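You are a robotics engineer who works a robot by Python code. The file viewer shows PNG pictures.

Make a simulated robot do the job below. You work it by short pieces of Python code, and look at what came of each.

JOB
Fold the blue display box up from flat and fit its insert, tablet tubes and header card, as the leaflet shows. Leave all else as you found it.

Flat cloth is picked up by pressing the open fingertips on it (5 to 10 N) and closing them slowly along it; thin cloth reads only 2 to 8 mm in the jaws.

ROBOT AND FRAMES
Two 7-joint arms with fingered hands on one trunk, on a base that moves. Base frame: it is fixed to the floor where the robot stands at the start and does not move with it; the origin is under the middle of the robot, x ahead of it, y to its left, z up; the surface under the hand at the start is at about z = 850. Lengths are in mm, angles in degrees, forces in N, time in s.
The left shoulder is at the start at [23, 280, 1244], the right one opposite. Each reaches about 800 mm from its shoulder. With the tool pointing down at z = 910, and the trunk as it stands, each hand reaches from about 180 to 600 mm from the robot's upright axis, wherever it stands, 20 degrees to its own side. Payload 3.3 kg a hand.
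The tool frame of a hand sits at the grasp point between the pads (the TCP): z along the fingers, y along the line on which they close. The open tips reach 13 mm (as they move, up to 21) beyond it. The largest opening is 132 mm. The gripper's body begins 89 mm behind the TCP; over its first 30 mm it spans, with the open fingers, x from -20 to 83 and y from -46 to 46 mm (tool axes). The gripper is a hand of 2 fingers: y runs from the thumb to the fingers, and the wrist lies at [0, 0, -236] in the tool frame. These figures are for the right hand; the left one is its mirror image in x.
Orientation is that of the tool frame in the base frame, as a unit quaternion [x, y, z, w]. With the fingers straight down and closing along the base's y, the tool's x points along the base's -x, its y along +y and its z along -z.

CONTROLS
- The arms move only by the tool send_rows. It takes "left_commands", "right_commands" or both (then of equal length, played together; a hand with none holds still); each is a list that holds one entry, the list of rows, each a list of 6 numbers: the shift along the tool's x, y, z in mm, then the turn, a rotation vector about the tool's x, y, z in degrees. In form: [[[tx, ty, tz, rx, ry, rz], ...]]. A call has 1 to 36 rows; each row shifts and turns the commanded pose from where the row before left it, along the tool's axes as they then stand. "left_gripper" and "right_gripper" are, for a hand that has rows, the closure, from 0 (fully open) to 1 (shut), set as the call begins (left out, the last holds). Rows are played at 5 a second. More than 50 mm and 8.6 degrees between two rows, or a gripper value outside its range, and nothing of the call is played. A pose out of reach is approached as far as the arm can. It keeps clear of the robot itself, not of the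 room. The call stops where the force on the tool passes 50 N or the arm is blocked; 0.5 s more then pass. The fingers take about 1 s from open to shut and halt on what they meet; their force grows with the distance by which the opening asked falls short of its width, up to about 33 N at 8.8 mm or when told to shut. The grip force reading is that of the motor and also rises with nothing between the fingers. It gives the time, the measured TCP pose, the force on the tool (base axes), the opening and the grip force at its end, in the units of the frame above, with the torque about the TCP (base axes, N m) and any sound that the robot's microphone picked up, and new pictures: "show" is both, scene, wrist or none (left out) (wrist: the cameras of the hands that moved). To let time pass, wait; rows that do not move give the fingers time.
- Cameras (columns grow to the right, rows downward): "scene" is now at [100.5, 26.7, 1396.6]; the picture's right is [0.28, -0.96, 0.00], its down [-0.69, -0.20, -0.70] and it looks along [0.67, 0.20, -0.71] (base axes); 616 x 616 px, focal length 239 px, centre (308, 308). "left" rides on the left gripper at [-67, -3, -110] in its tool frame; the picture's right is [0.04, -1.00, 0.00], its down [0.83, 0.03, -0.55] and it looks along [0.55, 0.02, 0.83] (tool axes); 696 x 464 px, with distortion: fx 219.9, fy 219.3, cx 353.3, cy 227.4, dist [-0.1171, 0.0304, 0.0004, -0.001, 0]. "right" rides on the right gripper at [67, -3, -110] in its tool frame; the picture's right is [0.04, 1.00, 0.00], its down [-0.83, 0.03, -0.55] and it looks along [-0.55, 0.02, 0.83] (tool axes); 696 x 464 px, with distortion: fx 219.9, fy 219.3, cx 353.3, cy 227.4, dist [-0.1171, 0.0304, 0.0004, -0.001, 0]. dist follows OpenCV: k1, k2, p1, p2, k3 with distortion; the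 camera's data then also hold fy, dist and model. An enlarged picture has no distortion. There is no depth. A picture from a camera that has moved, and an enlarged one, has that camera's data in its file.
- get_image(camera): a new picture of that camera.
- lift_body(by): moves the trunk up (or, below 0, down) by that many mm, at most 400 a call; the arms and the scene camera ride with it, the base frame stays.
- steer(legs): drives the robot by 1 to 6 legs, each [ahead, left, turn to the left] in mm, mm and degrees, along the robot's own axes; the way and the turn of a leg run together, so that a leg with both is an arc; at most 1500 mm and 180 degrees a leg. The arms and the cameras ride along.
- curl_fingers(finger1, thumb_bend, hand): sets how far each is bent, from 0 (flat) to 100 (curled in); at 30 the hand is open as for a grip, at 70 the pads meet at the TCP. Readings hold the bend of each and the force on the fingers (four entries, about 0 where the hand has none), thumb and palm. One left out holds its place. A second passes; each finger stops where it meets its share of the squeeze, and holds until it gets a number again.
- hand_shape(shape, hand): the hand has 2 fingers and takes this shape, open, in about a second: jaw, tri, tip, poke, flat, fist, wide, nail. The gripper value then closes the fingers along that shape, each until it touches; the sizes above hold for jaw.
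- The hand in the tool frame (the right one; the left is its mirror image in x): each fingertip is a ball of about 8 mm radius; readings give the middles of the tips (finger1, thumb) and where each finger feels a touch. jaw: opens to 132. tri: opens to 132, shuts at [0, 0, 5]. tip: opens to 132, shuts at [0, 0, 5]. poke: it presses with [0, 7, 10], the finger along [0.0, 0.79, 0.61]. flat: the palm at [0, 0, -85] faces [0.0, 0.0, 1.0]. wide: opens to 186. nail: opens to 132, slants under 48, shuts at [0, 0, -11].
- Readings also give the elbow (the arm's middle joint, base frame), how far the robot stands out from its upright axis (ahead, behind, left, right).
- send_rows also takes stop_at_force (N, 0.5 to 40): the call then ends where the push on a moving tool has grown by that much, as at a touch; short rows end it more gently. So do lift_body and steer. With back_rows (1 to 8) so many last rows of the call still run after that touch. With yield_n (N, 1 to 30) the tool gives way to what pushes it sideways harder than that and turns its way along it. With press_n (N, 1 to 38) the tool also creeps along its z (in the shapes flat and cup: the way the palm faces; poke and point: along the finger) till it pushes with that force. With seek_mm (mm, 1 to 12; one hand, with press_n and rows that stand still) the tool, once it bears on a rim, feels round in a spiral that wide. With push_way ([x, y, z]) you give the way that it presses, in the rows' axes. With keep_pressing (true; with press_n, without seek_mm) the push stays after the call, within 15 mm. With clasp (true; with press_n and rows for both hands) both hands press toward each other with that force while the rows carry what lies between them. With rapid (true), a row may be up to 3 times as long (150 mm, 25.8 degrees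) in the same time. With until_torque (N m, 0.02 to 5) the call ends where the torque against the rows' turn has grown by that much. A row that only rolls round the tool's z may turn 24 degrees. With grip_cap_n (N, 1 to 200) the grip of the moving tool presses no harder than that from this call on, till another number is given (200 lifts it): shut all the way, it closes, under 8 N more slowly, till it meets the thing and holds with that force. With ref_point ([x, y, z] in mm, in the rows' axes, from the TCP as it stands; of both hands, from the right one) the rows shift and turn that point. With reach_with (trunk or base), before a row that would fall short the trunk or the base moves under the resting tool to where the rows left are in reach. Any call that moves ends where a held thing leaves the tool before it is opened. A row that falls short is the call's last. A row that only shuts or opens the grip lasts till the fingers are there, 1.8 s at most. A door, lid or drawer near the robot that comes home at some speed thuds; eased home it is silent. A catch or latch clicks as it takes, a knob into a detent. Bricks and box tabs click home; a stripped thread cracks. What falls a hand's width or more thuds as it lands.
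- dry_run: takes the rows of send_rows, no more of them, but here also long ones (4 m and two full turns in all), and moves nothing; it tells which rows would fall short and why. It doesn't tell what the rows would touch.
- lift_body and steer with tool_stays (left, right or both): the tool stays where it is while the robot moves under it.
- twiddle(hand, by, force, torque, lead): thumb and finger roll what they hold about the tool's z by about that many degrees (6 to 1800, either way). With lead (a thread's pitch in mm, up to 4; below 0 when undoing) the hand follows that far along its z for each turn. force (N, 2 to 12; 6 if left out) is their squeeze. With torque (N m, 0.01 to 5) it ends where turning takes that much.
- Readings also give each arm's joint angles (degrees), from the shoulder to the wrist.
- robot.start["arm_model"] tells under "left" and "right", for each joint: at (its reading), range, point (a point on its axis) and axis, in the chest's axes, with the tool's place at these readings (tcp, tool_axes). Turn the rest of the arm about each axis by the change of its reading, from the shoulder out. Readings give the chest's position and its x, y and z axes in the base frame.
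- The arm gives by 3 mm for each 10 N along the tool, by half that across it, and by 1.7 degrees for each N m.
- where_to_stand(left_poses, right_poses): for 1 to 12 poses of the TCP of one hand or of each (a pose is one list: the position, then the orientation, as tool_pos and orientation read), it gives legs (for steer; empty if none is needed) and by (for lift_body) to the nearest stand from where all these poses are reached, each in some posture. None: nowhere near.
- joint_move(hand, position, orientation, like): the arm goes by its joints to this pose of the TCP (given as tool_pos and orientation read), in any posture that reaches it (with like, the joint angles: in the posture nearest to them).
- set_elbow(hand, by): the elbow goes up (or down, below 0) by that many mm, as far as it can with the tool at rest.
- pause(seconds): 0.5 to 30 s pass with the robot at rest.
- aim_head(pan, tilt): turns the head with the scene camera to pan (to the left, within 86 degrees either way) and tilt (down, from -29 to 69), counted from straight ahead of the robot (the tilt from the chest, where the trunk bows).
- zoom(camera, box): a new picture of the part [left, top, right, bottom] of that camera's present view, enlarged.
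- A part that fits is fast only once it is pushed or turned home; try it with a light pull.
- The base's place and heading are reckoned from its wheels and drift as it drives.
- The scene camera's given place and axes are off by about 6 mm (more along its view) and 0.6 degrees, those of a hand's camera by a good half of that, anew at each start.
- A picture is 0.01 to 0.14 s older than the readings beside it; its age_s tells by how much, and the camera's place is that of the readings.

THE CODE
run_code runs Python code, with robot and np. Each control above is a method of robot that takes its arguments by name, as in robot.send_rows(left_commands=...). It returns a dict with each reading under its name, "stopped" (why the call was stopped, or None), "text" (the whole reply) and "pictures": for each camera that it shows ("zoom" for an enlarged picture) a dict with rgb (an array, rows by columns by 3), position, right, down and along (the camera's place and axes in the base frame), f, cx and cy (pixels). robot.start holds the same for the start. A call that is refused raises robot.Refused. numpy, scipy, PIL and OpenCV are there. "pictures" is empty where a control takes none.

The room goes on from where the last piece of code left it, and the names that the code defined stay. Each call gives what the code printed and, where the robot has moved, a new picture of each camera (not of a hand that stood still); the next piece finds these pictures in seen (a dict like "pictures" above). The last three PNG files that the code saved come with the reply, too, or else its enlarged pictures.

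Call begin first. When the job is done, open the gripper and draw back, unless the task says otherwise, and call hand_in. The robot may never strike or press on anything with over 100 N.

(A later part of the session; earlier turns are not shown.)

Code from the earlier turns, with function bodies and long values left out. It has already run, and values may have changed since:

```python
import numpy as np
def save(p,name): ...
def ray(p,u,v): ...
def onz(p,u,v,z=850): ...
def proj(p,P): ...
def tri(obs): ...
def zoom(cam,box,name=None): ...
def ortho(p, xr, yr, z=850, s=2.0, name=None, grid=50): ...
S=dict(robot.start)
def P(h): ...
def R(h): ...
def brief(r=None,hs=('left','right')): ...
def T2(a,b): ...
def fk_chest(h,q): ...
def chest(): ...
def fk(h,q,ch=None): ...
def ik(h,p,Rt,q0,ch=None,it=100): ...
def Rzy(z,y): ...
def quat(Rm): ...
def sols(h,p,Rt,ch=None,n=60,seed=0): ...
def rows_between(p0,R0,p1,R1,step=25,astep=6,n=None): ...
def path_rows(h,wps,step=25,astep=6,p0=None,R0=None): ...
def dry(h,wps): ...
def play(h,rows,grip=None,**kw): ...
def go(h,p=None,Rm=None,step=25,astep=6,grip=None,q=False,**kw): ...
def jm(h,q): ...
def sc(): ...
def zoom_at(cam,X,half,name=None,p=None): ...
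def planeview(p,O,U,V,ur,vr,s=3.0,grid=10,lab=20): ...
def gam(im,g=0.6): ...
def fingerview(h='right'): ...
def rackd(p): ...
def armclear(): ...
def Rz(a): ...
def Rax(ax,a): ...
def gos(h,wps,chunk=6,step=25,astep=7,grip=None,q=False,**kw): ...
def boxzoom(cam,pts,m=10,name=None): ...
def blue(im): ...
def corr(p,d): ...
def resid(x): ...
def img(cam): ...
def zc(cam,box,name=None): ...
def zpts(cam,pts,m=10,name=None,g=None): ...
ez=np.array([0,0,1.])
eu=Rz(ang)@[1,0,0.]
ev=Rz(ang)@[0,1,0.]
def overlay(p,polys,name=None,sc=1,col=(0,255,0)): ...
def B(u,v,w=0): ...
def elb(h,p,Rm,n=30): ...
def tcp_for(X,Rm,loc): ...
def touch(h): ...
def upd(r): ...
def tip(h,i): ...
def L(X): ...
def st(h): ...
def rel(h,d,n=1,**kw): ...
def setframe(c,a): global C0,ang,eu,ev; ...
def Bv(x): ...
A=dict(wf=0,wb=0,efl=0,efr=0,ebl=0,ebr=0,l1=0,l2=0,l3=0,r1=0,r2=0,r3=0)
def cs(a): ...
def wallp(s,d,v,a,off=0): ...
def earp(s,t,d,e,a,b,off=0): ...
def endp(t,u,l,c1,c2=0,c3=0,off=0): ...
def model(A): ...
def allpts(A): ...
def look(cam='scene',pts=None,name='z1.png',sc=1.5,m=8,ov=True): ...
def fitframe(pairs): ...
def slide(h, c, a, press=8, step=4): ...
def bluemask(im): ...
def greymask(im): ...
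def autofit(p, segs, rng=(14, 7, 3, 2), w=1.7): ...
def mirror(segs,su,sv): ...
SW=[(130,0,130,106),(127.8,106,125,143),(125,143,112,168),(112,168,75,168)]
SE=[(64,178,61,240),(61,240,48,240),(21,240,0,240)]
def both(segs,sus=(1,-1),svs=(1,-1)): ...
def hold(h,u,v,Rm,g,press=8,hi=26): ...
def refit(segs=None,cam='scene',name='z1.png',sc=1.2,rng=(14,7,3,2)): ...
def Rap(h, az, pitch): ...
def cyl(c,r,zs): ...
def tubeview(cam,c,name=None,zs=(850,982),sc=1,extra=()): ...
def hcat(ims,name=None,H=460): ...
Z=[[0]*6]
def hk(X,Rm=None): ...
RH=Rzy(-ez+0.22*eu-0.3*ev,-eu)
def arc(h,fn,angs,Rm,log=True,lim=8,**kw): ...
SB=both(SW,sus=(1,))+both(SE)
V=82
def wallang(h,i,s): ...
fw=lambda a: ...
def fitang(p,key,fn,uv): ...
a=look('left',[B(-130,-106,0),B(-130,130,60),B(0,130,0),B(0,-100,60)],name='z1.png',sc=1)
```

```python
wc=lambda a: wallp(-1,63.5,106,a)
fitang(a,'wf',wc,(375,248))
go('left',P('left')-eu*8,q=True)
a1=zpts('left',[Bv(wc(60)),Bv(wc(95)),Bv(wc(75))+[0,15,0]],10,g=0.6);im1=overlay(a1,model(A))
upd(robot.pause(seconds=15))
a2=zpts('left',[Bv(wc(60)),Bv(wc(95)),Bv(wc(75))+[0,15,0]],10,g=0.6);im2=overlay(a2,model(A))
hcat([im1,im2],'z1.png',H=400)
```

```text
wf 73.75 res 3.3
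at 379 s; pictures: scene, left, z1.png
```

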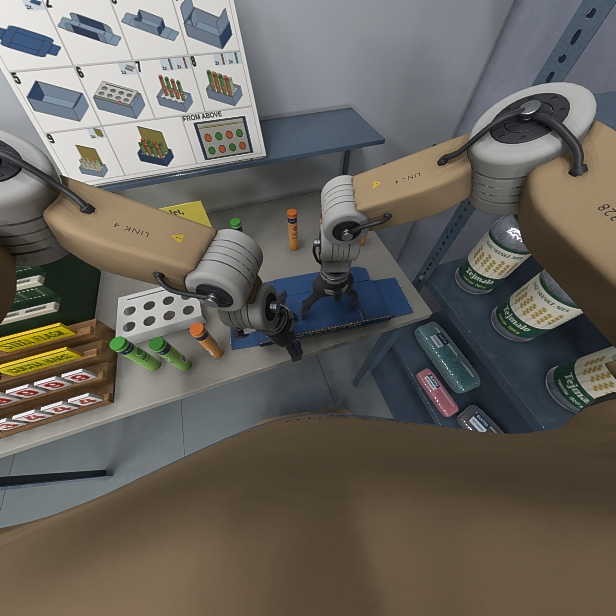

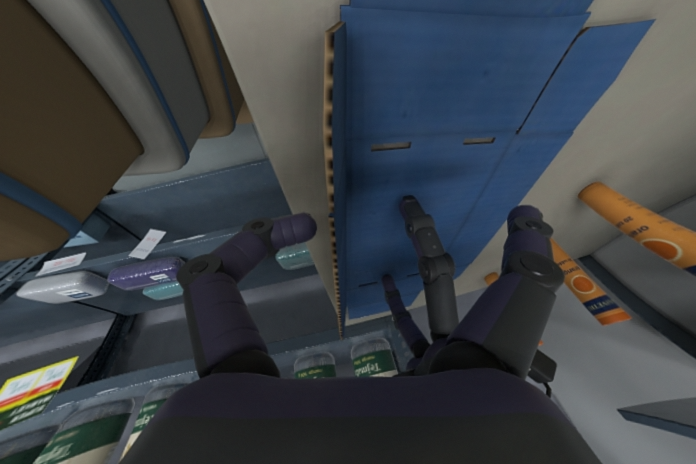

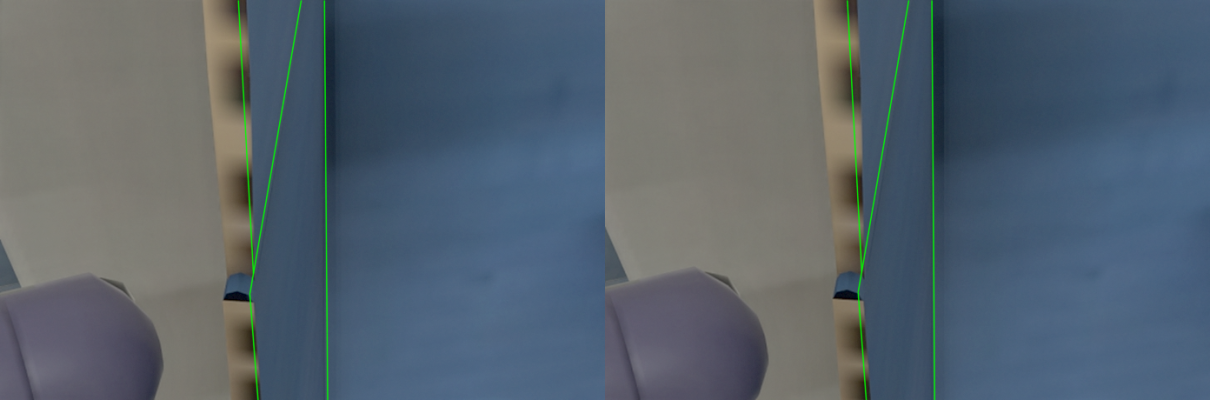

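```python
go('right',P('right')+[0,0,14],q=True)
hold('right',6,-22,Rzy(-ez,-ev),0.12,press=24)
r=play('right',Z*3,press_n=24,keep_pressing=True)
for a in (80,100,115,128,136):
    ok=arc('left',fw,[a],RH,lim=11);print('   wall',round(wallang('left',0,-1)),S['right_force'])
    if not ok:break
A['wf']=wallang('left',0,-1)
a=zpts('left',[B(-100,-106,0),B(-100,130,60),B(20,130,0),B(20,-100,60)],g=0.6);im1=overlay(a,model(A))
arc('left',fw,[120,105,90,78],RH,log=False);st('left')
A['wf']=90
a=zpts('left',[B(-100,-106,0),B(-100,130,60),B(20,130,0),B(20,-100,60)],g=0.6);im2=overlay(a,model(A))
hcat([im1,im2],'z1.png')
```

```text
right tips [  7.6 -88.4   9.2] [ 7.  45.1  9.2] F [-5.  -2.4 26.1] ff 12.8 12.8 touch [[0.8, 72.1, 12.0], [-0.5, -72.3, 13.6]]
rack 144.94650000000001
80 left tips [-84.1  81.4  48.6] [41.  88.3 71.5] F [-1.1  0.3  0.2] ff 1.0 0.0 touch [[-0.1, 22.1, -9.9], None]
   wall 80 [-3.8, -1.0, 24.2]
100 left tips [-68.9  82.4  50.2] [56.8 91.5 74.9] F [-2.8 -0.6 -1.9] ff 2.0 0.0 touch [[-0.4, 25.4, -7.7], None]
   wall 98 [-3.7, 1.2, 23.3]
115 left tips [-59.7  80.9  47.4] [67.3 90.1 72.4] F [-3.9  0.3 -0.1] ff 3.3 0.1 touch [[-4.7, 28.0, -1.4], None]
   wall 109 [-2.8, -1.3, 23.0]
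128 left tips [-47.7  81.9  44.9] [81.5 90.2 69.8] F [-5.4  0.7  1.6] ff 5.3 0.0 touch [[-5.3, 30.7, -0.9], None]
   wall 124 [-1.3, -1.2, 22.8]
136 left tips [-45.9  80.4  41.7] [83.2 89.6 67. ] F [-5.5  0.5  3.1] ff 5.1 0.0 touch [[-5.5, 29.9, -2.7], None]
   wall 128 [-2.2, -2.3, 23.8]
left tips [-85.2  82.4  45.1] [37.9 90.8 69.6] F [ 0.6 -0.4  0. ] ff 0.1 0.0 touch None
at 395 s; pictures: scene, right, left, z1.png
```

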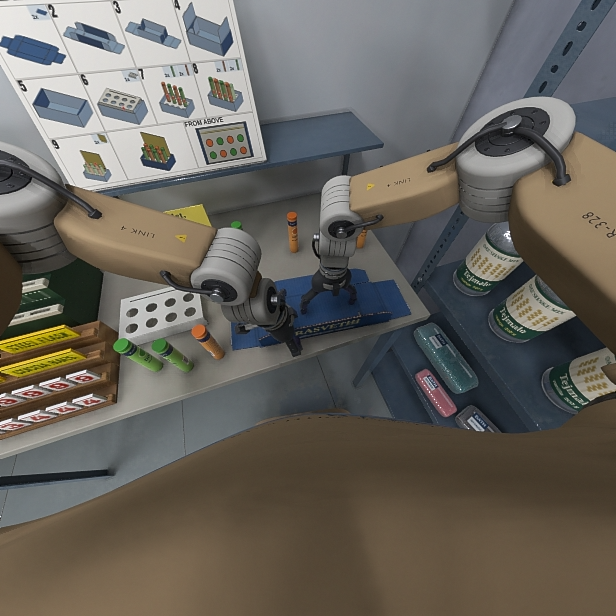

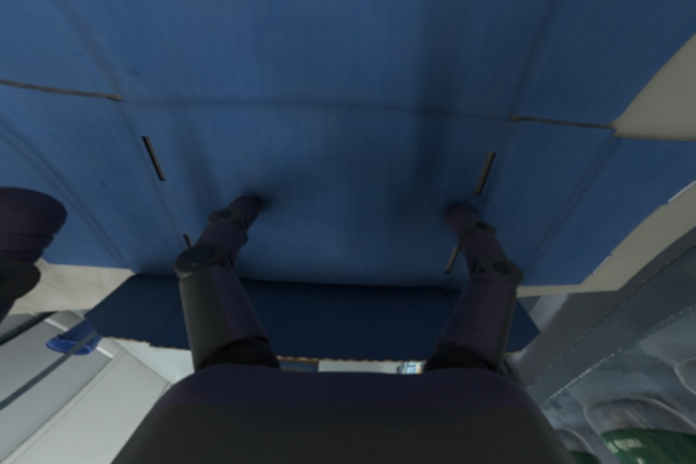

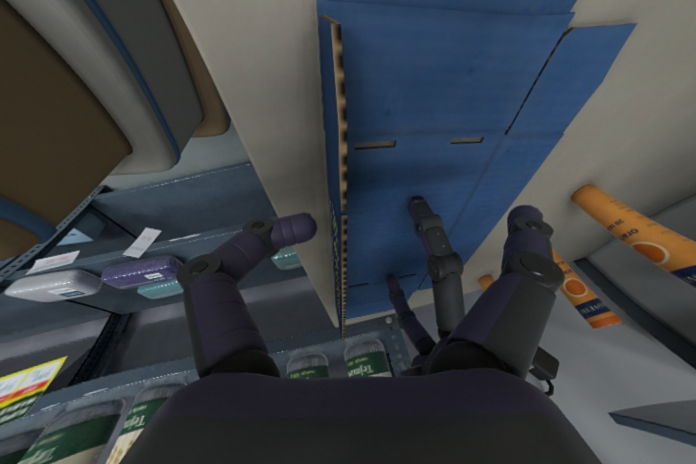

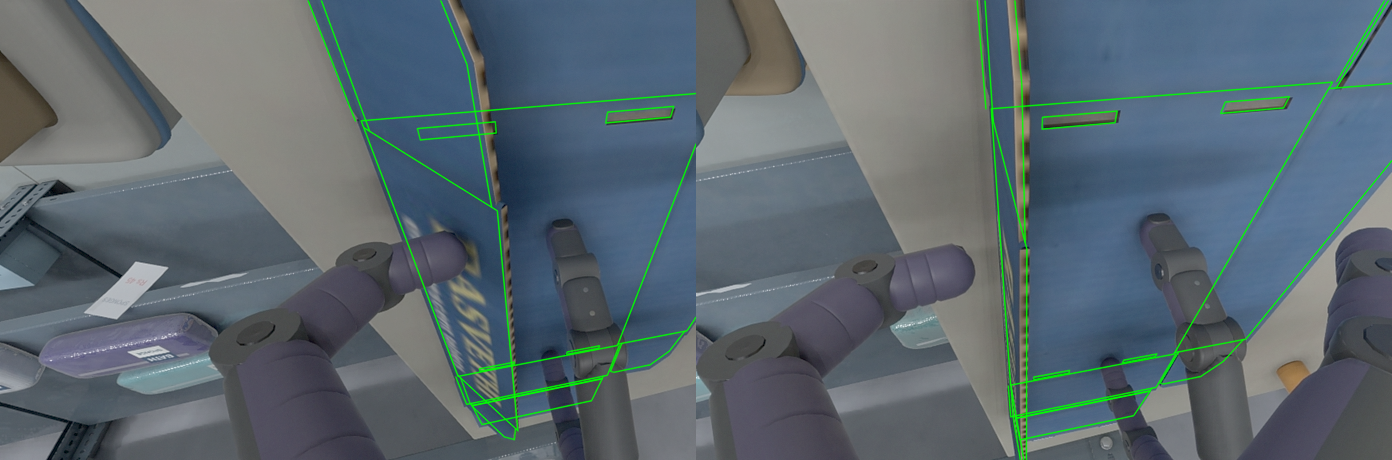

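```python
A['wf']=89.5
go('left',P('left')+[-10,20,90],q=True)
upd(robot.hand_shape(shape='jaw',hand='left'))
go('right',P('right')+[0,0,95],q=True)
r=upd(robot.steer(legs=[[72,-8,0]]));print(S['robot x, y, heading'],armclear())
RHr=Rzy(-ez-0.15*eu,-eu)
gos('right',[([490,5,965],Rzy(-ez,-eu))],grip=0.7,chunk=5)
upd(robot.hand_shape(shape='nail',hand='right'));play('right',Z*6,0.7)
upd(robot.curl_fingers(finger1=0,hand='right'));upd(robot.pause(seconds=1.5));print(S['right_fingertips'])
z=refit(SB)
FTr=np.array([0,-27.9,-11.3])
dry('right',[(tcp_for(B(146,-45,60),RHr,FTr),RHr),(tcp_for(B(146,-45,8),RHr,FTr),RHr),(tcp_for(B(120,-45,8),RHr,FTr),RHr)])
RP=Rzy(-ez-0.45*ev,-eu)
dry('left',[(B(-66.5,88,100),RP),(B(-66.5,88,52),RP),(B(-79,88,50),Rax(ev,-13)@RP),(B(-79,88,50),RP)])
```

```text
STOPPED: stopped in row 3 (right hand): the held thing left the tool; the commanded pose is now the measured one
  > right joints allow a turn about the tool's z of: [290.0, -80.0]
right t 398.8 p [425.9  15.3 884.7] z [0.0, 0.0, -1.0] y [0.08, -1.0, 0.0] F [-0.3, -0.7, 0.2] w 115.5 gf 0.3 ff [0.0, 0.1, 0.0, 0.0, 0.0, 0.1]
   elbow [330.6, -141.4, 1283.4] q [97.5, 2.6, -121.5, 80.6, -60.1, 11.4, -105.5]
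[87.0, 118.8, 0.3] 119.20550000000001
ELBOW NEAR RACK 103.55149999999999
  > right joints allow a turn about the tool's z of: [210.0, -150.0]
right t 403.2 p [492.8   4.3 946.6] z [0.0, -0.0, -1.0] y [-0.91, -0.42, -0.0] F [0.6, 0.3, 0.1] w 39.7 gf 0.1 ff [0.0, 0.0, 0.0, 0.1, 0.0, 0.1]
Traceback (most recent call last):
  File "code58", line 8, in <module>
    gos('right',[([490,5,965],Rzy(-ez,-eu))],grip=0.7,chunk=5)
    ~~~^^^^^^^^^^^^^^^^^^^^^^^^^^^^^^^^^^^^^^^^^^^^^^^^^^^^^^^
  File "code21", line 17, in gos
    print('ELBOW NEAR RACK',armclear());brief(r,[h]);raise RuntimeError('rack')
                                                     ^^^^^^^^^^^^^^^^^^^^^^^^^^
RuntimeError: rack
at 403 s; pictures: scene, right, left
```

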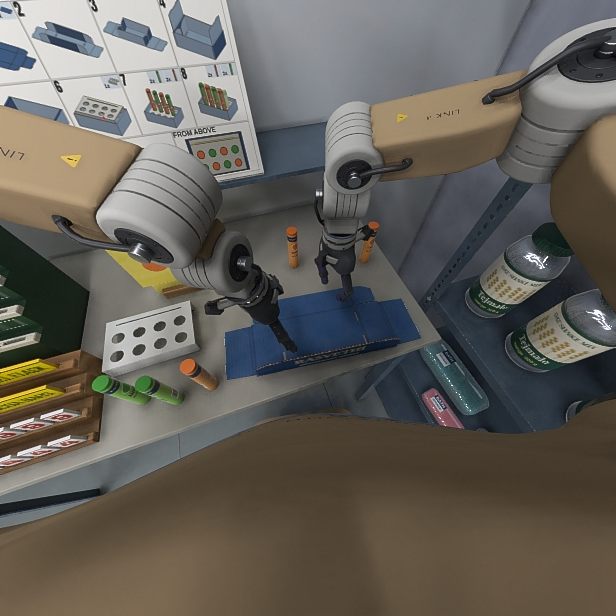

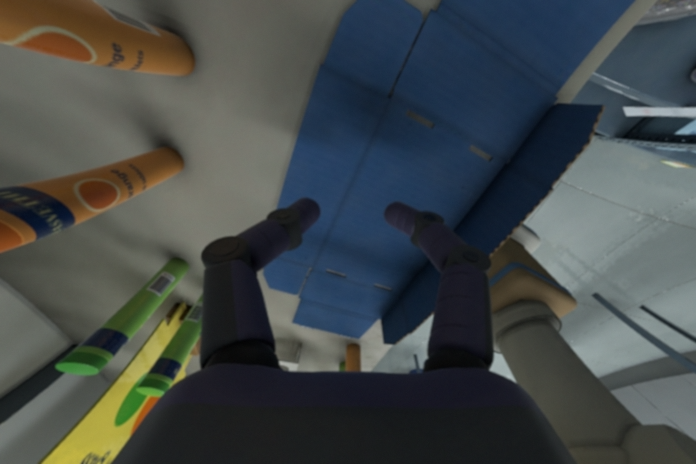

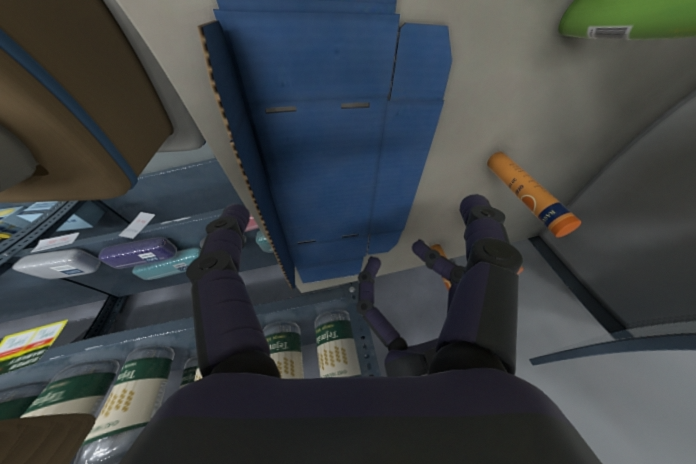

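```python
GUARD=90
def go(h,p=None,Rm=None,step=25,astep=6,grip=None,q=False,**kw):
    p=P(h) if p is None else np.array(p,float);Rm=R(h) if Rm is None else Rm
    r=play(h,path_rows(h,[(p,Rm)],step,astep),grip,**kw)
    if r['stopped'] and 'held thing left' in r['stopped'] and EMPTY[h]:
        r=play(h,path_rows(h,[(p,Rm)],step,astep),grip,**kw)
    if not q or r['stopped'] or 'out of reach' in r['text']:
        brief(r,[h]);print('   elbow',S[h+'_elbow'],'q',S[h+'_joint angles'])
    return r
EMPTY={'left':True,'right':True}
def brief(r=None,hs=('left','right')):
    if r is not None and r.get('stopped'): print('STOPPED:',r['stopped'][:110])
    if r is not None:
        for l in r['text'].split('\n'):
            k=l.split(':')[0]
            if k not in robot.start and not any(w in k for w in('stopped','joints allow','_touch','mean force','still pressing')): print('  >',l)
    for h in hs:
        print(h,'t',S['t'],'p',P(h),'z',np.round(R(h)[:,2],2).tolist(),'y',np.round(R(h)[:,1],2).tolist(),'F',S[h+'_force'],'w',S[h+'_grip_width'],'gf',S[h+'_finger_force'])
def gos(h,wps,chunk=6,step=25,astep=7,grip=None,q=False,**kw):
    rows=path_rows(h,wps,step,astep)
    if h=='left': chunk=36
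    short=False
    for i in range(0,len(rows),chunk):
        c0=armclear()
        r=play(h,rows[i:i+chunk],grip,**kw)
        if r['stopped']:
            brief(r,[h])
            if 'stop_at_force' not in kw: raise RuntimeError('stopped')
            return r
        if 'out of reach' in r['text']: brief(r,[h]);short=True
        if h=='right' and armclear()<GUARD and armclear()<c0:
            print('ELBOW NEAR RACK',armclear(),S['right_elbow']);brief(r,[h]);raise RuntimeError('rack')
    if not q or short:
        brief(None,[h]);print('   elbow',S[h+'_elbow'],'rack %.0f'%armclear(),'q',S[h+'_joint angles'])
    return r
gos('right',[([510,0,950],Rzy(-ez,-eu))],grip=0.7,chunk=5)
upd(robot.hand_shape(shape='nail',hand='right'));play('right',Z*6,0.7)
upd(robot.curl_fingers(finger1=0,hand='right'));upd(robot.pause(seconds=1.5));print(S['right_fingertips'])
z=refit(SB)
FTr=np.array([0,-27.9,-11.3]);RHr=Rzy(-ez-0.15*eu,-eu)
dry('right',[(tcp_for(B(146,-45,60),RHr,FTr),RHr),(tcp_for(B(146,-45,8),RHr,FTr),RHr),(tcp_for(B(120,-45,8),RHr,FTr),RHr)])
RP=Rzy(-ez-0.45*ev,-eu)
dry('left',[(B(-66.5,88,100),RP),(B(-66.5,88,52),RP),(B(-79,88,50),Rax(ev,-13)@RP),(B(-79,88,50),RP)])
```

```text
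right t 404.3 p [510.5  -0.5 950. ] z [-0.01, -0.0, -1.0] y [-1.0, -0.08, 0.01] F [-0.2, 0.6, 0.2] w 39.7 gf 0.0
   elbow [397.0, -164.4, 1305.6] rack 108 q [104.9, 6.1, -111.5, 81.4, -72.2, 16.8, -19.6]
[[0.2, 103.8, -13.4], [0.4, -27.4, -10.8]]
fit [418.3  36.5 851. ] 4.04 n 145 med res 0.38
every row is in reach
right fingertips at the last pose, as now bent (base frame): [[411.0, -8.0, 881.0], [541.0, 0.0, 860.0]]
every row is in reach
left fingertips at the last pose, as now bent (base frame): [[259.0, 112.0, 895.0], [408.0, 122.0, 895.0]]
at 411 s; pictures: scene, right, z1.png
```

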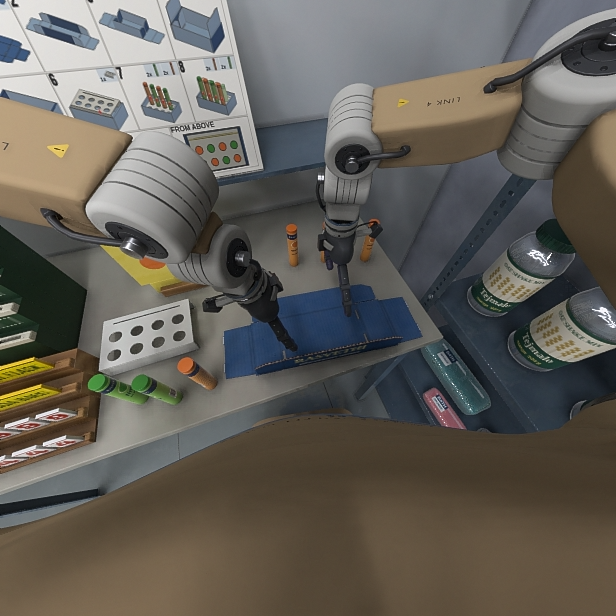

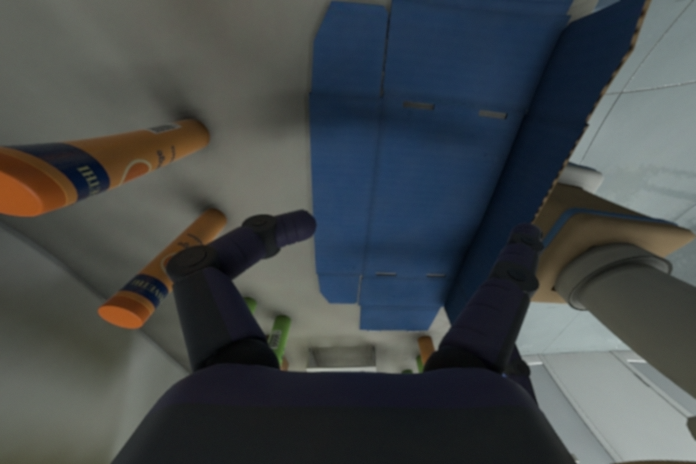

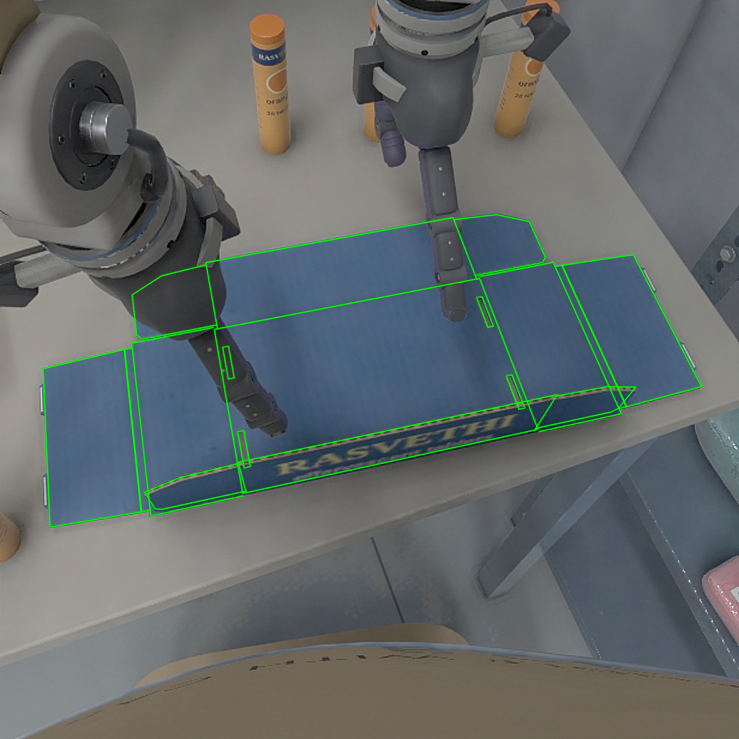

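```python
gos('right',[(tcp_for(B(146,-45,60),RHr,FTr),RHr),(tcp_for(B(146,-45,18),RHr,FTr),RHr)],step=12,q=True)
r=go('right',tcp_for(B(146,-45,2),RHr,FTr),RHr,step=1.5,stop_at_force=1.5,q=True);st('right')
go('right',P('right')+[0,0,1.5],q=True)
gos('left',[(B(-66.5,88,115),RP)],grip=0.8,q=True);play('left',Z*3,0.8)
gos('left',[(B(-66.5,88,56),RP)],step=8,q=True);st('left')
play('left',Z*2,0.92);play('left',Z*5,1.0,grip_cap_n=15);st('left');print(S['left_grip_width'],S['left_finger_force'])
```

```text
STOPPED: stopped in row 11 (right hand): the force on the tool changed by as much as was asked; the commanded pose now 
right t 417.1 p [539.7  -0.1 851.8] z [-0.15, -0.01, -0.99] y [-0.99, -0.06, 0.15] F [1.0, -0.1, 0.4] w 116.6 gf 0.2
   elbow [388.8, -83.7, 1220.4] q [89.6, -11.5, -131.8, 39.0, -65.7, 36.9, -37.8]
right tips [ 17.8 -44.8  29.3] [147.2 -45.7   7.5] F [ 1.  -0.2  0.4] ff 0.0 0.4 touch [None, [0.9, -24.1, -1.5]]
left tips [-86.3  87.6  50.9] [-43.7  88.   51.1] F [ 0.1 -0.  -0.1] ff 0.0 0.1 touch None
left tips [-69.7  88.3  53.5] [-56.1  88.4  53.1] F [-0.7  0.3  0.6] ff 10.9 10.8 touch [[0.1, 0.4, 3.0], [0.0, -2.0, 2.7]]
6.4 15.1
at 426 s; pictures: scene, right, left
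```

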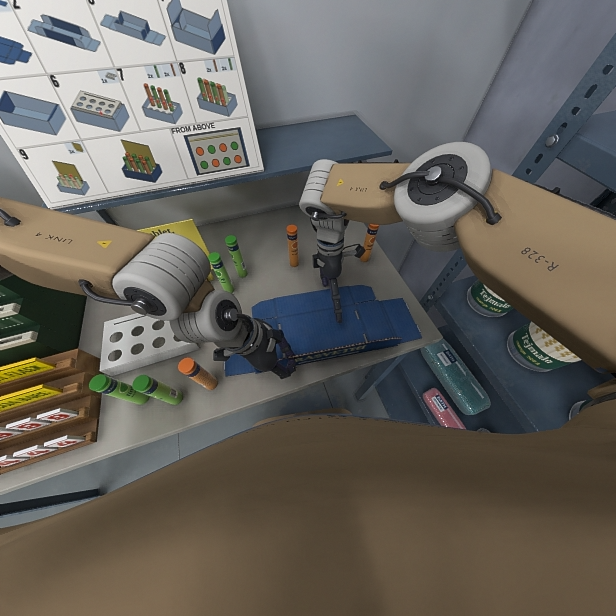

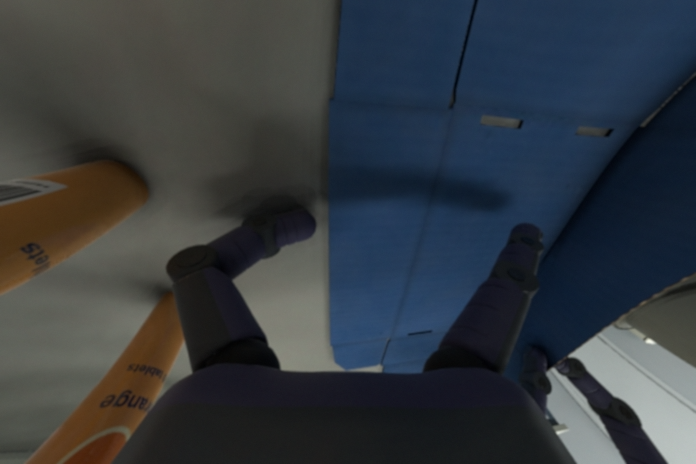

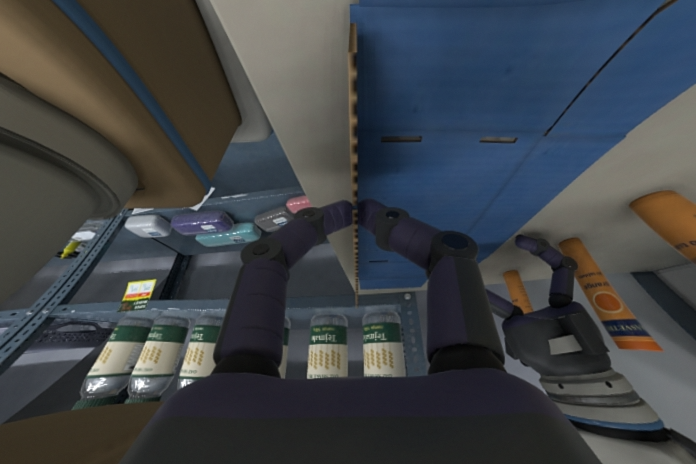

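```python
def rot_about(h,c,ax,a,extra=(0,0,0),step=3,astep=2.5,**kw):
    n=int(np.ceil(abs(a)/astep));p0,R0=P(h),R(h);wps=[]
    for k in range(1,n+1):
        Rr=Rax(ax,a*k/n);wps.append((c+Rr@(p0-c)+np.array(extra)*k/n,Rr@R0))
    return play(h,path_rows(h,wps,20,8),**kw)
PL0,RL0=P('left'),R('left')
r=rot_about('left',B(-65,88,-1),ev,-12,extra=[0,0,-0.6]);brief(r,['left']);st('left')
zr=zc('right',[160,60,520,300]);zr['rgb']=gam(zr['rgb'])
zs=zpts('scene',[B(140,-180,0),B(140,180,30),B(-70,-180,0),B(-70,180,0)],g=0.6)
zl=zc('left',[440,120,680,280]);zl['rgb']=gam(zl['rgb'])
hcat([overlay(zr,model(A)),overlay(zl,model(A))],'z1.png');overlay(zs,model(A),'z2.png')
```

```text
left t 427.4 p [334.3 120.3 905.4] z [0.22, -0.39, -0.89] y [-0.98, -0.07, -0.21] F [-0.2, -0.2, 0.7] w 6.3 gf 15.1
left tips [-83.   88.4  50.8] [-69.6  88.4  53.3] F [-0.2 -0.2  0.7] ff 11.2 11.2 touch [[-0.3, -1.2, 2.4], [0.2, -3.3, 3.9]]
at 427 s; pictures: scene, left, z1.png, z2.png
```

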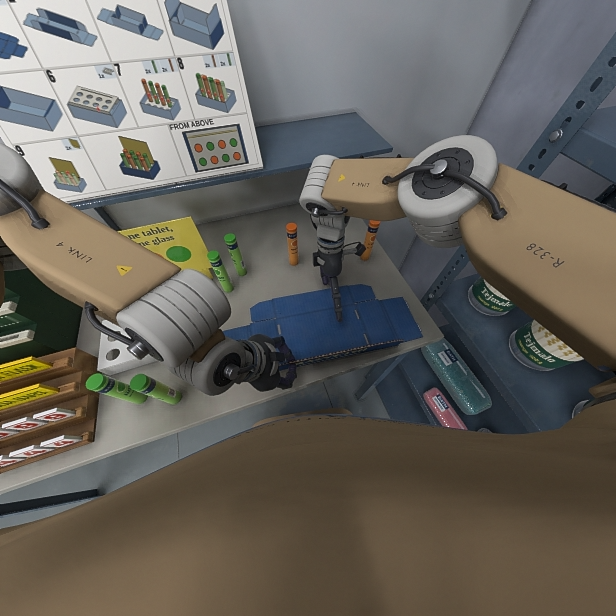

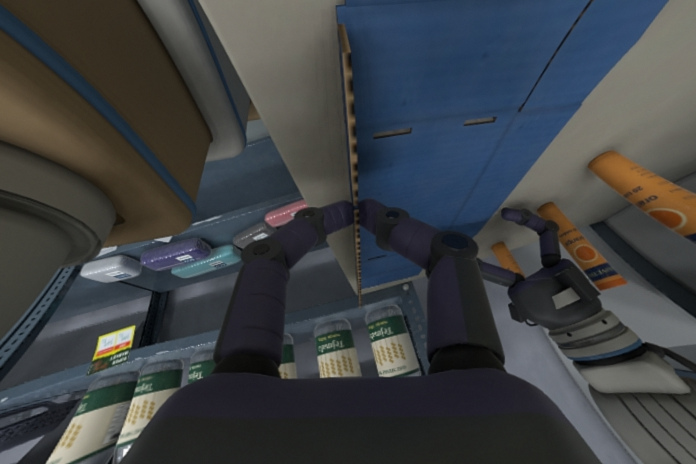

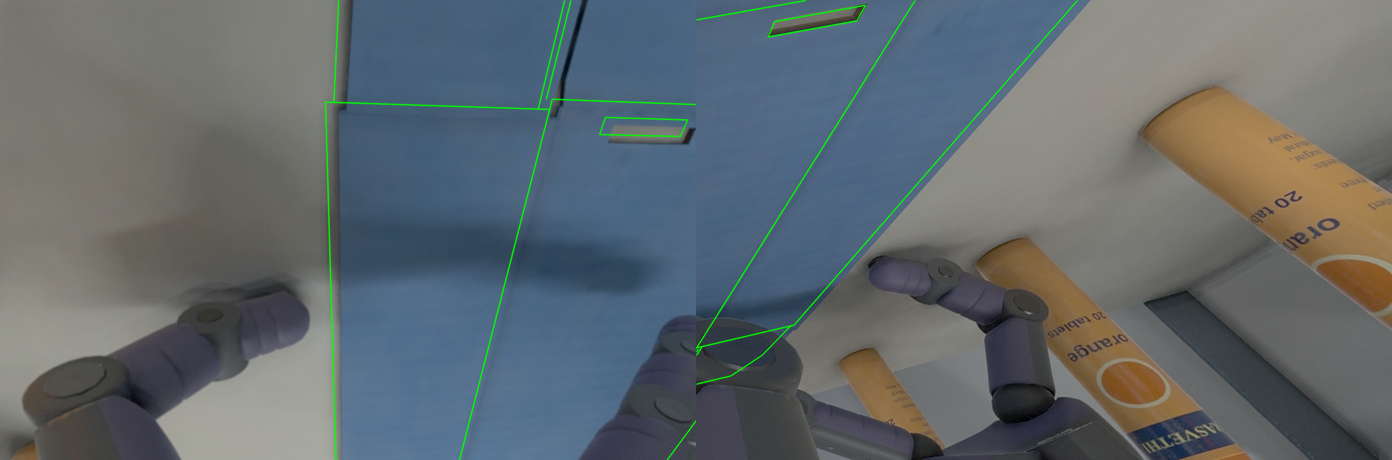

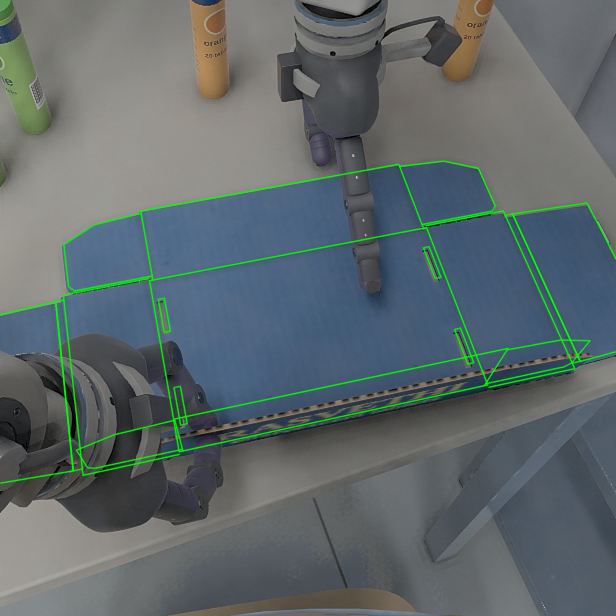

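```python
c=B(-65,88,-1);p=c+Rax(ev,-10)@(P('left')-c)+[0,0,-0.5]
go('left',p,Rax(ev,-3)@R('left'),step=2);st('left')
zr=zc('right',[160,60,520,300]);zr['rgb']=gam(zr['rgb'])
zl=zc('left',[420,110,660,270]);zl['rgb']=gam(zl['rgb'])
lines=[[B(129,-106,w),B(129,106,w)] for w in(0,10,20)]
hcat([overlay(zr,lines),overlay(zl,lines)],'z1.png')
```

```text
left t 428.9 p [325.  118.2 901.7] z [0.26, -0.4, -0.88] y [-0.97, -0.07, -0.25] F [-0.6, 0.5, 3.6] w 6.4 gf 15.3
   elbow [397.4, 353.0, 1250.4] q [95.2, -4.4, -112.1, 133.2, -63.2, -39.3, 42.3]
left tips [-92.3  87.   46.9] [-79.   87.   49.9] F [-0.6  0.5  3.6] ff 11.8 12.9 touch [[-0.7, 1.0, 2.3], [0.2, -2.9, 3.7]]
at 429 s; pictures: scene, left, z1.png
```

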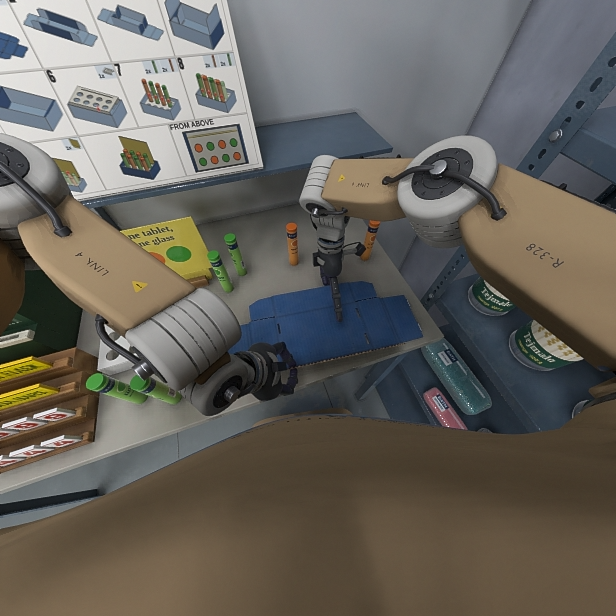

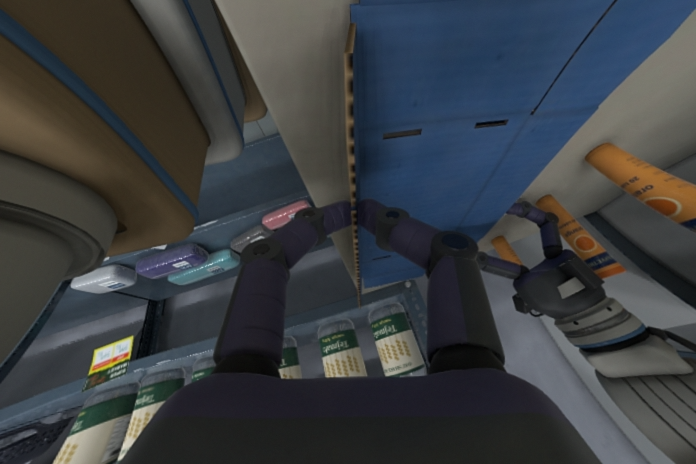

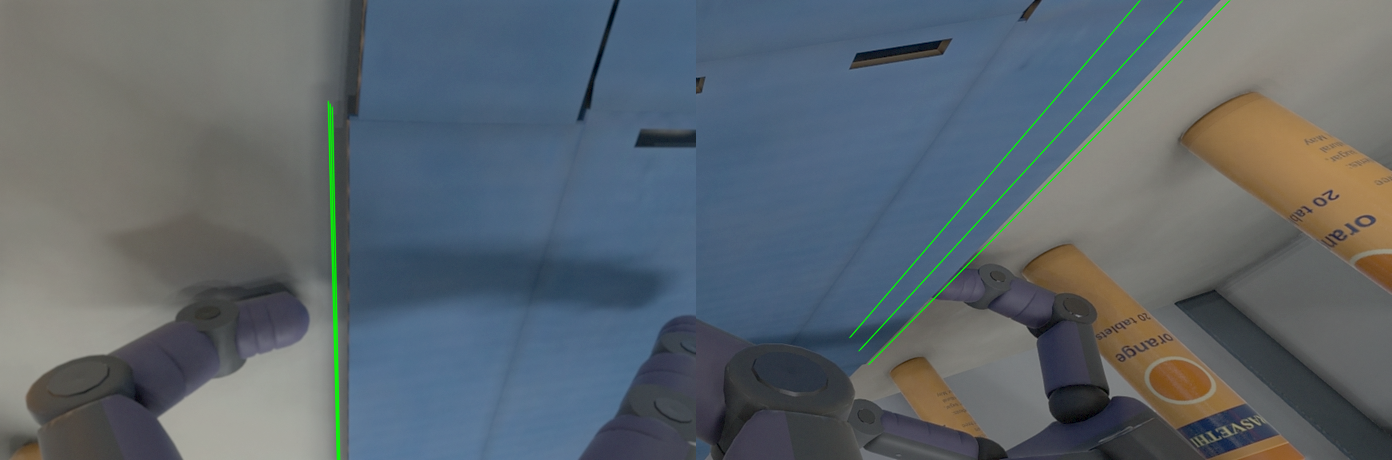

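```python
r=go('right',P('right')-eu*31,step=3,stop_at_force=2,q=True);st('right')
c=B(-65,88,-1);p=c+Rax(ev,13)@(P('left')-c)
go('left',p,Rax(ev,10)@R('left'),step=2,q=True);st('left');st('right')
play('left',Z*4,0.8,grip_cap_n=200);st('left');st('right')
go('left',P('left')+[0,10,70],step=10,q=True)
z=look()
```

```text
right tips [-15.6 -45.   30.5] [113.8 -45.9   8.7] F [ 0.4  0.2 -0.4] ff 0.0 0.2 touch None
left tips [-79.5  87.5  52.5] [-65.9  87.6  53.4] F [-0.3  0.2 -0.1] ff 11.5 11.1 touch [[-0.6, 1.0, 3.6], [-0.6, -2.4, 3.2]]
right tips [-15.5 -44.6  30.5] [115.  -45.8   8.2] F [ 0.8 -1.7  0.2] ff 0.0 0.4 touch None
left tips [-94.8  86.4  48.5] [-51.   87.2  53.8] F [-0.8  0.7  0.1] ff 0.0 0.1 touch None
right tips [-15.6 -44.7  30.4] [114.5 -45.4   8.9] F [-0.7 -0.1  0.6] ff 0.0 0.2 touch None
at 438 s; pictures: scene, right, left, z1.png
```

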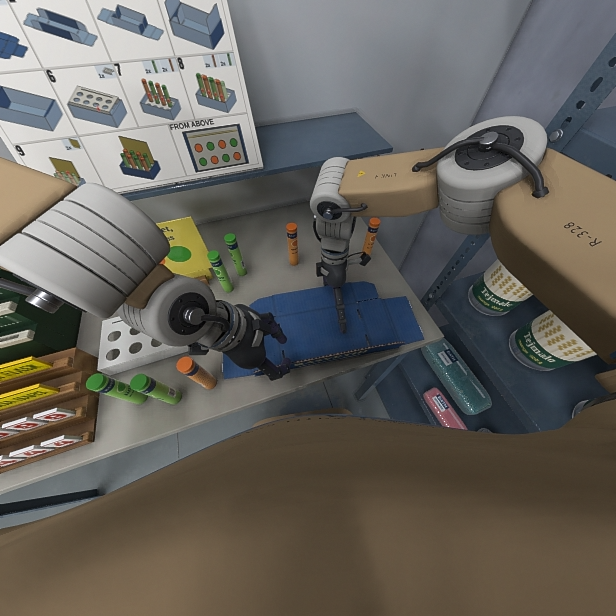

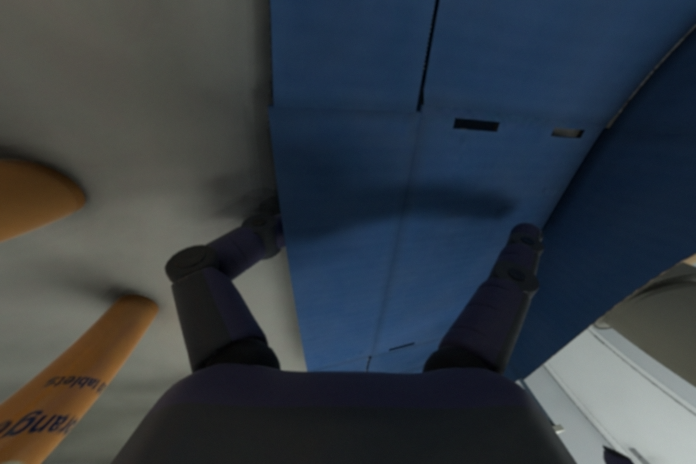

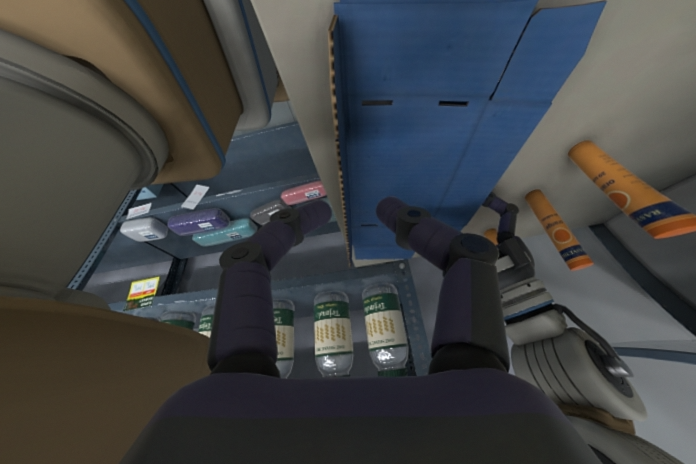

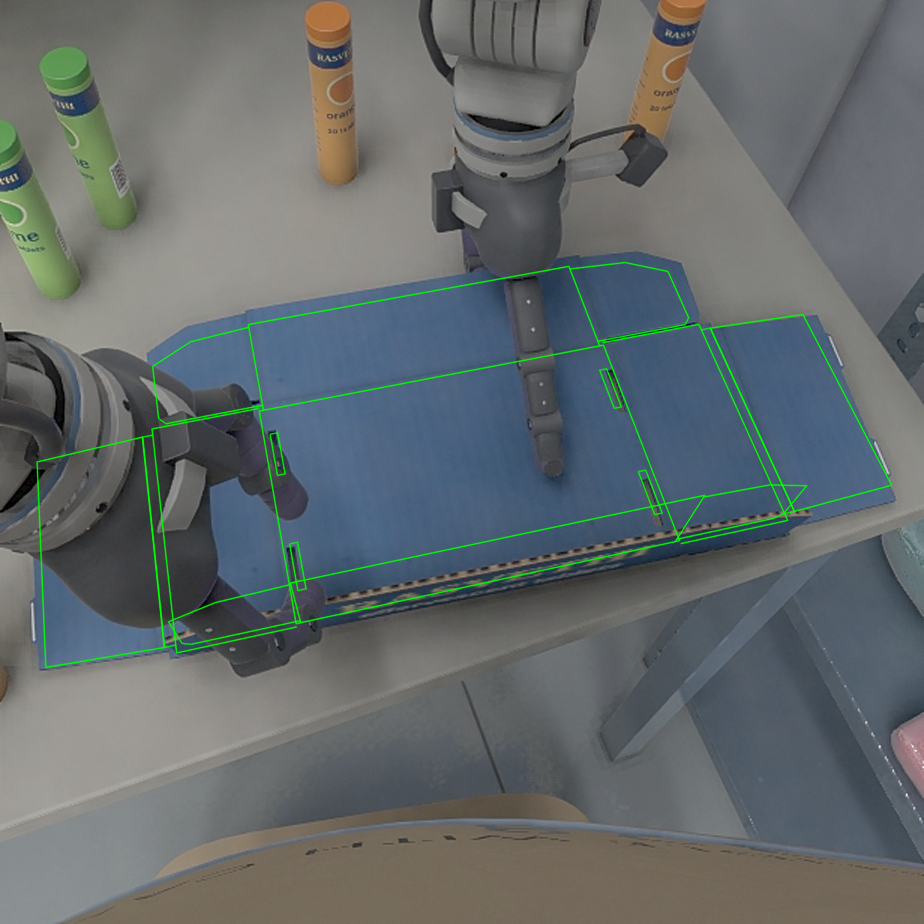

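```python
RhL=Rzy(-ez,-ev)
dry('left',[(B(-3,75,120),RhL),(B(-3,72,14),RhL)])
gos('left',[(B(-20,85,125),Rzy(-ez,-eu)),(B(-3,75,115),RhL)],grip=0.18,q=True)
go('left',B(-3,72,40),step=12,q=True)
r=play('left',[[0,0,2,0,0,0]]*16,stop_at_force=6);st('left')
r=play('left',Z*8,press_n=24,keep_pressing=True);st('left');st('right')
A['wb']=20
z=refit(both(SE))
```

```text
every row is in reach
left fingertips at the last pose, as now bent (base frame): [[411.0, 88.0, 861.0], [408.0, 131.0, 862.0]]
left tips [-3.2 10.1 13.6] [ -2.9 134.4  12.7] F [-0.6  1.   2.7] ff 1.8 1.5 touch [[4.1, 68.1, 12.8], [4.8, -67.9, 13.0]]
left tips [-2.7 10.4 10.6] [ -2.1 134.6   9.9] F [-0.6  1.3 25. ] ff 11.4 13.3 touch [[1.0, 66.9, 13.0], [1.1, -69.2, 13.0]]
right tips [-14.7 -45.   30.3] [116.7 -44.8   7.8] F [ 1.2 -0.2 -2.1] ff 0.0 3.5 touch [None, [-0.4, -25.5, -10.3]]
fit [403.5  37.2 851. ] 1.89 n 80 med res 0.12
at 449 s; pictures: scene, left, z1.png
```

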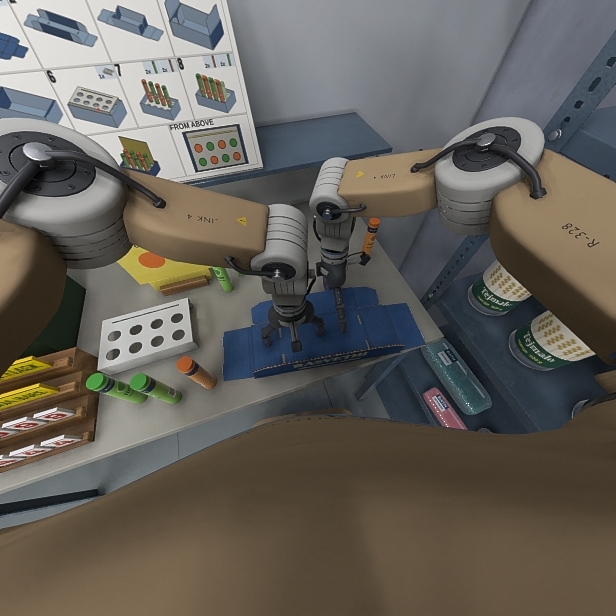

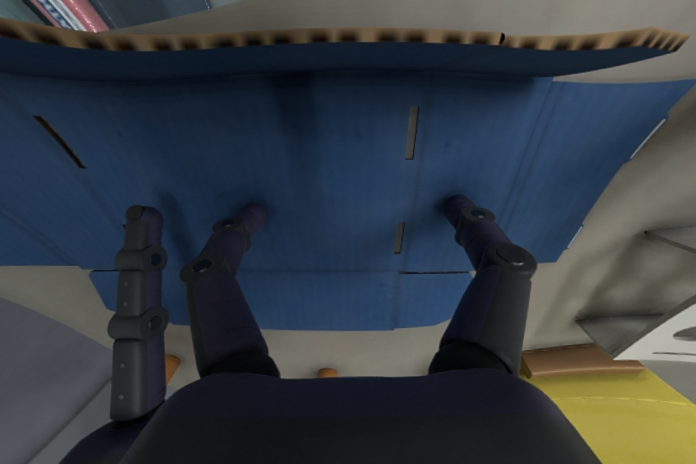

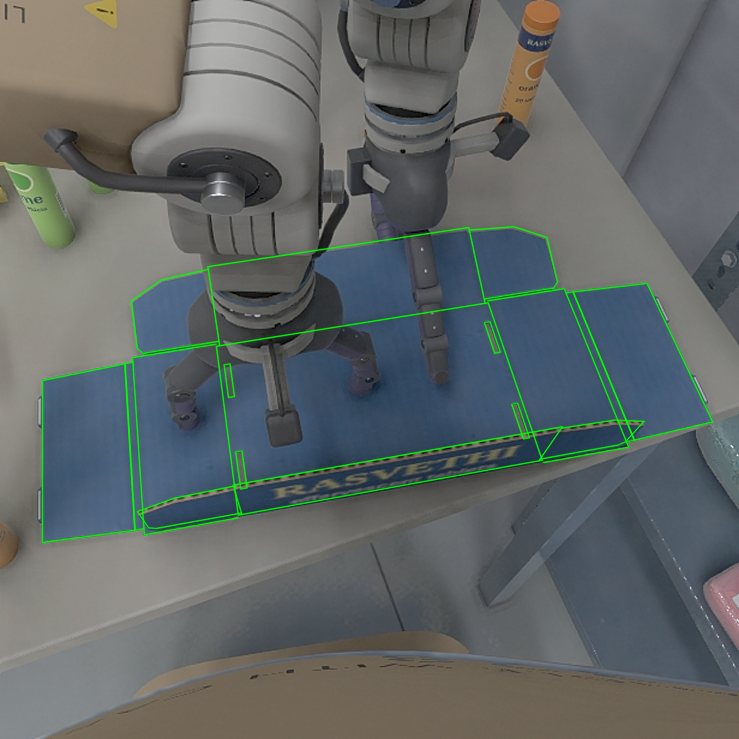

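```python
st('right');st('left')
FT=FTr;VB=-45
bw=lambda a: wallp(1,np.interp(a,[10,35],[58,50]),VB,a,-9)
for a in (20,30,42):
    ok=arc('right',bw,[a],RHr,lim=11);print('   wall',round(wallang('right',1,1)),'rack',round(armclear()))
    if not ok:break
if ok:
    upd(robot.curl_fingers(finger1=45,hand='right'));st('right')
    for a in (55,70,85):
        ok=arc('right',bw,[a],RHr,lim=11);print('   wall',round(wallang('right',1,1)),'rack',round(armclear()))
        if not ok:break
A['wb']=wallang('right',1,1)
z=refit(both(SE))
```

```text
right tips [  1.7 -46.7  30.3] [133.  -41.5   7.8] F [ 1.2 -0.1 -2.1] ff 0.0 3.5 touch [None, [-0.4, -25.5, -10.3]]
left tips [11.6  9.1 10.6] [  7.5 133.3   9.9] F [-0.7  1.3 25. ] ff 11.4 13.3 touch [[1.0, 66.9, 13.0], [1.1, -69.2, 13.0]]
20 right tips [ -8.6 -49.7  32. ] [125.9 -45.2   8.2] F [ 4.1  0.2 -2.8] ff 0.0 4.5 touch [None, [0.0, -32.9, -16.6]]
   wall 16 rack 132
30 right tips [-13.1 -50.6  42.2] [121.3 -45.5  18. ] F [ 5.  -0.4 -2.6] ff 0.0 5.1 touch [None, [0.0, -32.7, -19.1]]
   wall 26 rack 128
42 right tips [-21.4 -49.9  48.7] [114.3 -45.1  25.1] F [ 3.6 -1.  -3. ] ff 0.1 5.5 touch [None, [-0.4, -29.7, -13.6]]
   wall 36 rack 119
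right tips [ 28.8 -47.7  23.5] [112.2 -44.   26.6] F [ 4.7  0.1 -0.7] ff 0.0 4.7 touch [None, [0.3, -33.8, -22.1]]
55 right tips [ 22.7 -46.9  31.7] [106.9 -43.   34.2] F [ 3.8 -1.  -3.3] ff 0.0 5.2 touch [None, [-0.1, -29.1, -12.9]]
   wall 49 rack 113
70 right tips [ 13.3 -49.   39.4] [ 97.  -45.5  40.8] F [ 2.9  0.8 -2.7] ff 0.0 4.9 touch [None, [0.4, -28.2, -11.2]]
   wall 63 rack 107
85 right tips [  1.5 -48.7  47.3] [ 85.3 -45.   48.4] F [ 3.8  1.8 -3. ] ff 0.1 4.3 touch [None, [0.1, -27.0, -10.7]]
   wall 79 rack 101
fit [402.6  36.9 851. ] 1.59 n 77 med res 0.15
at 457 s; pictures: scene, right, z1.png
```

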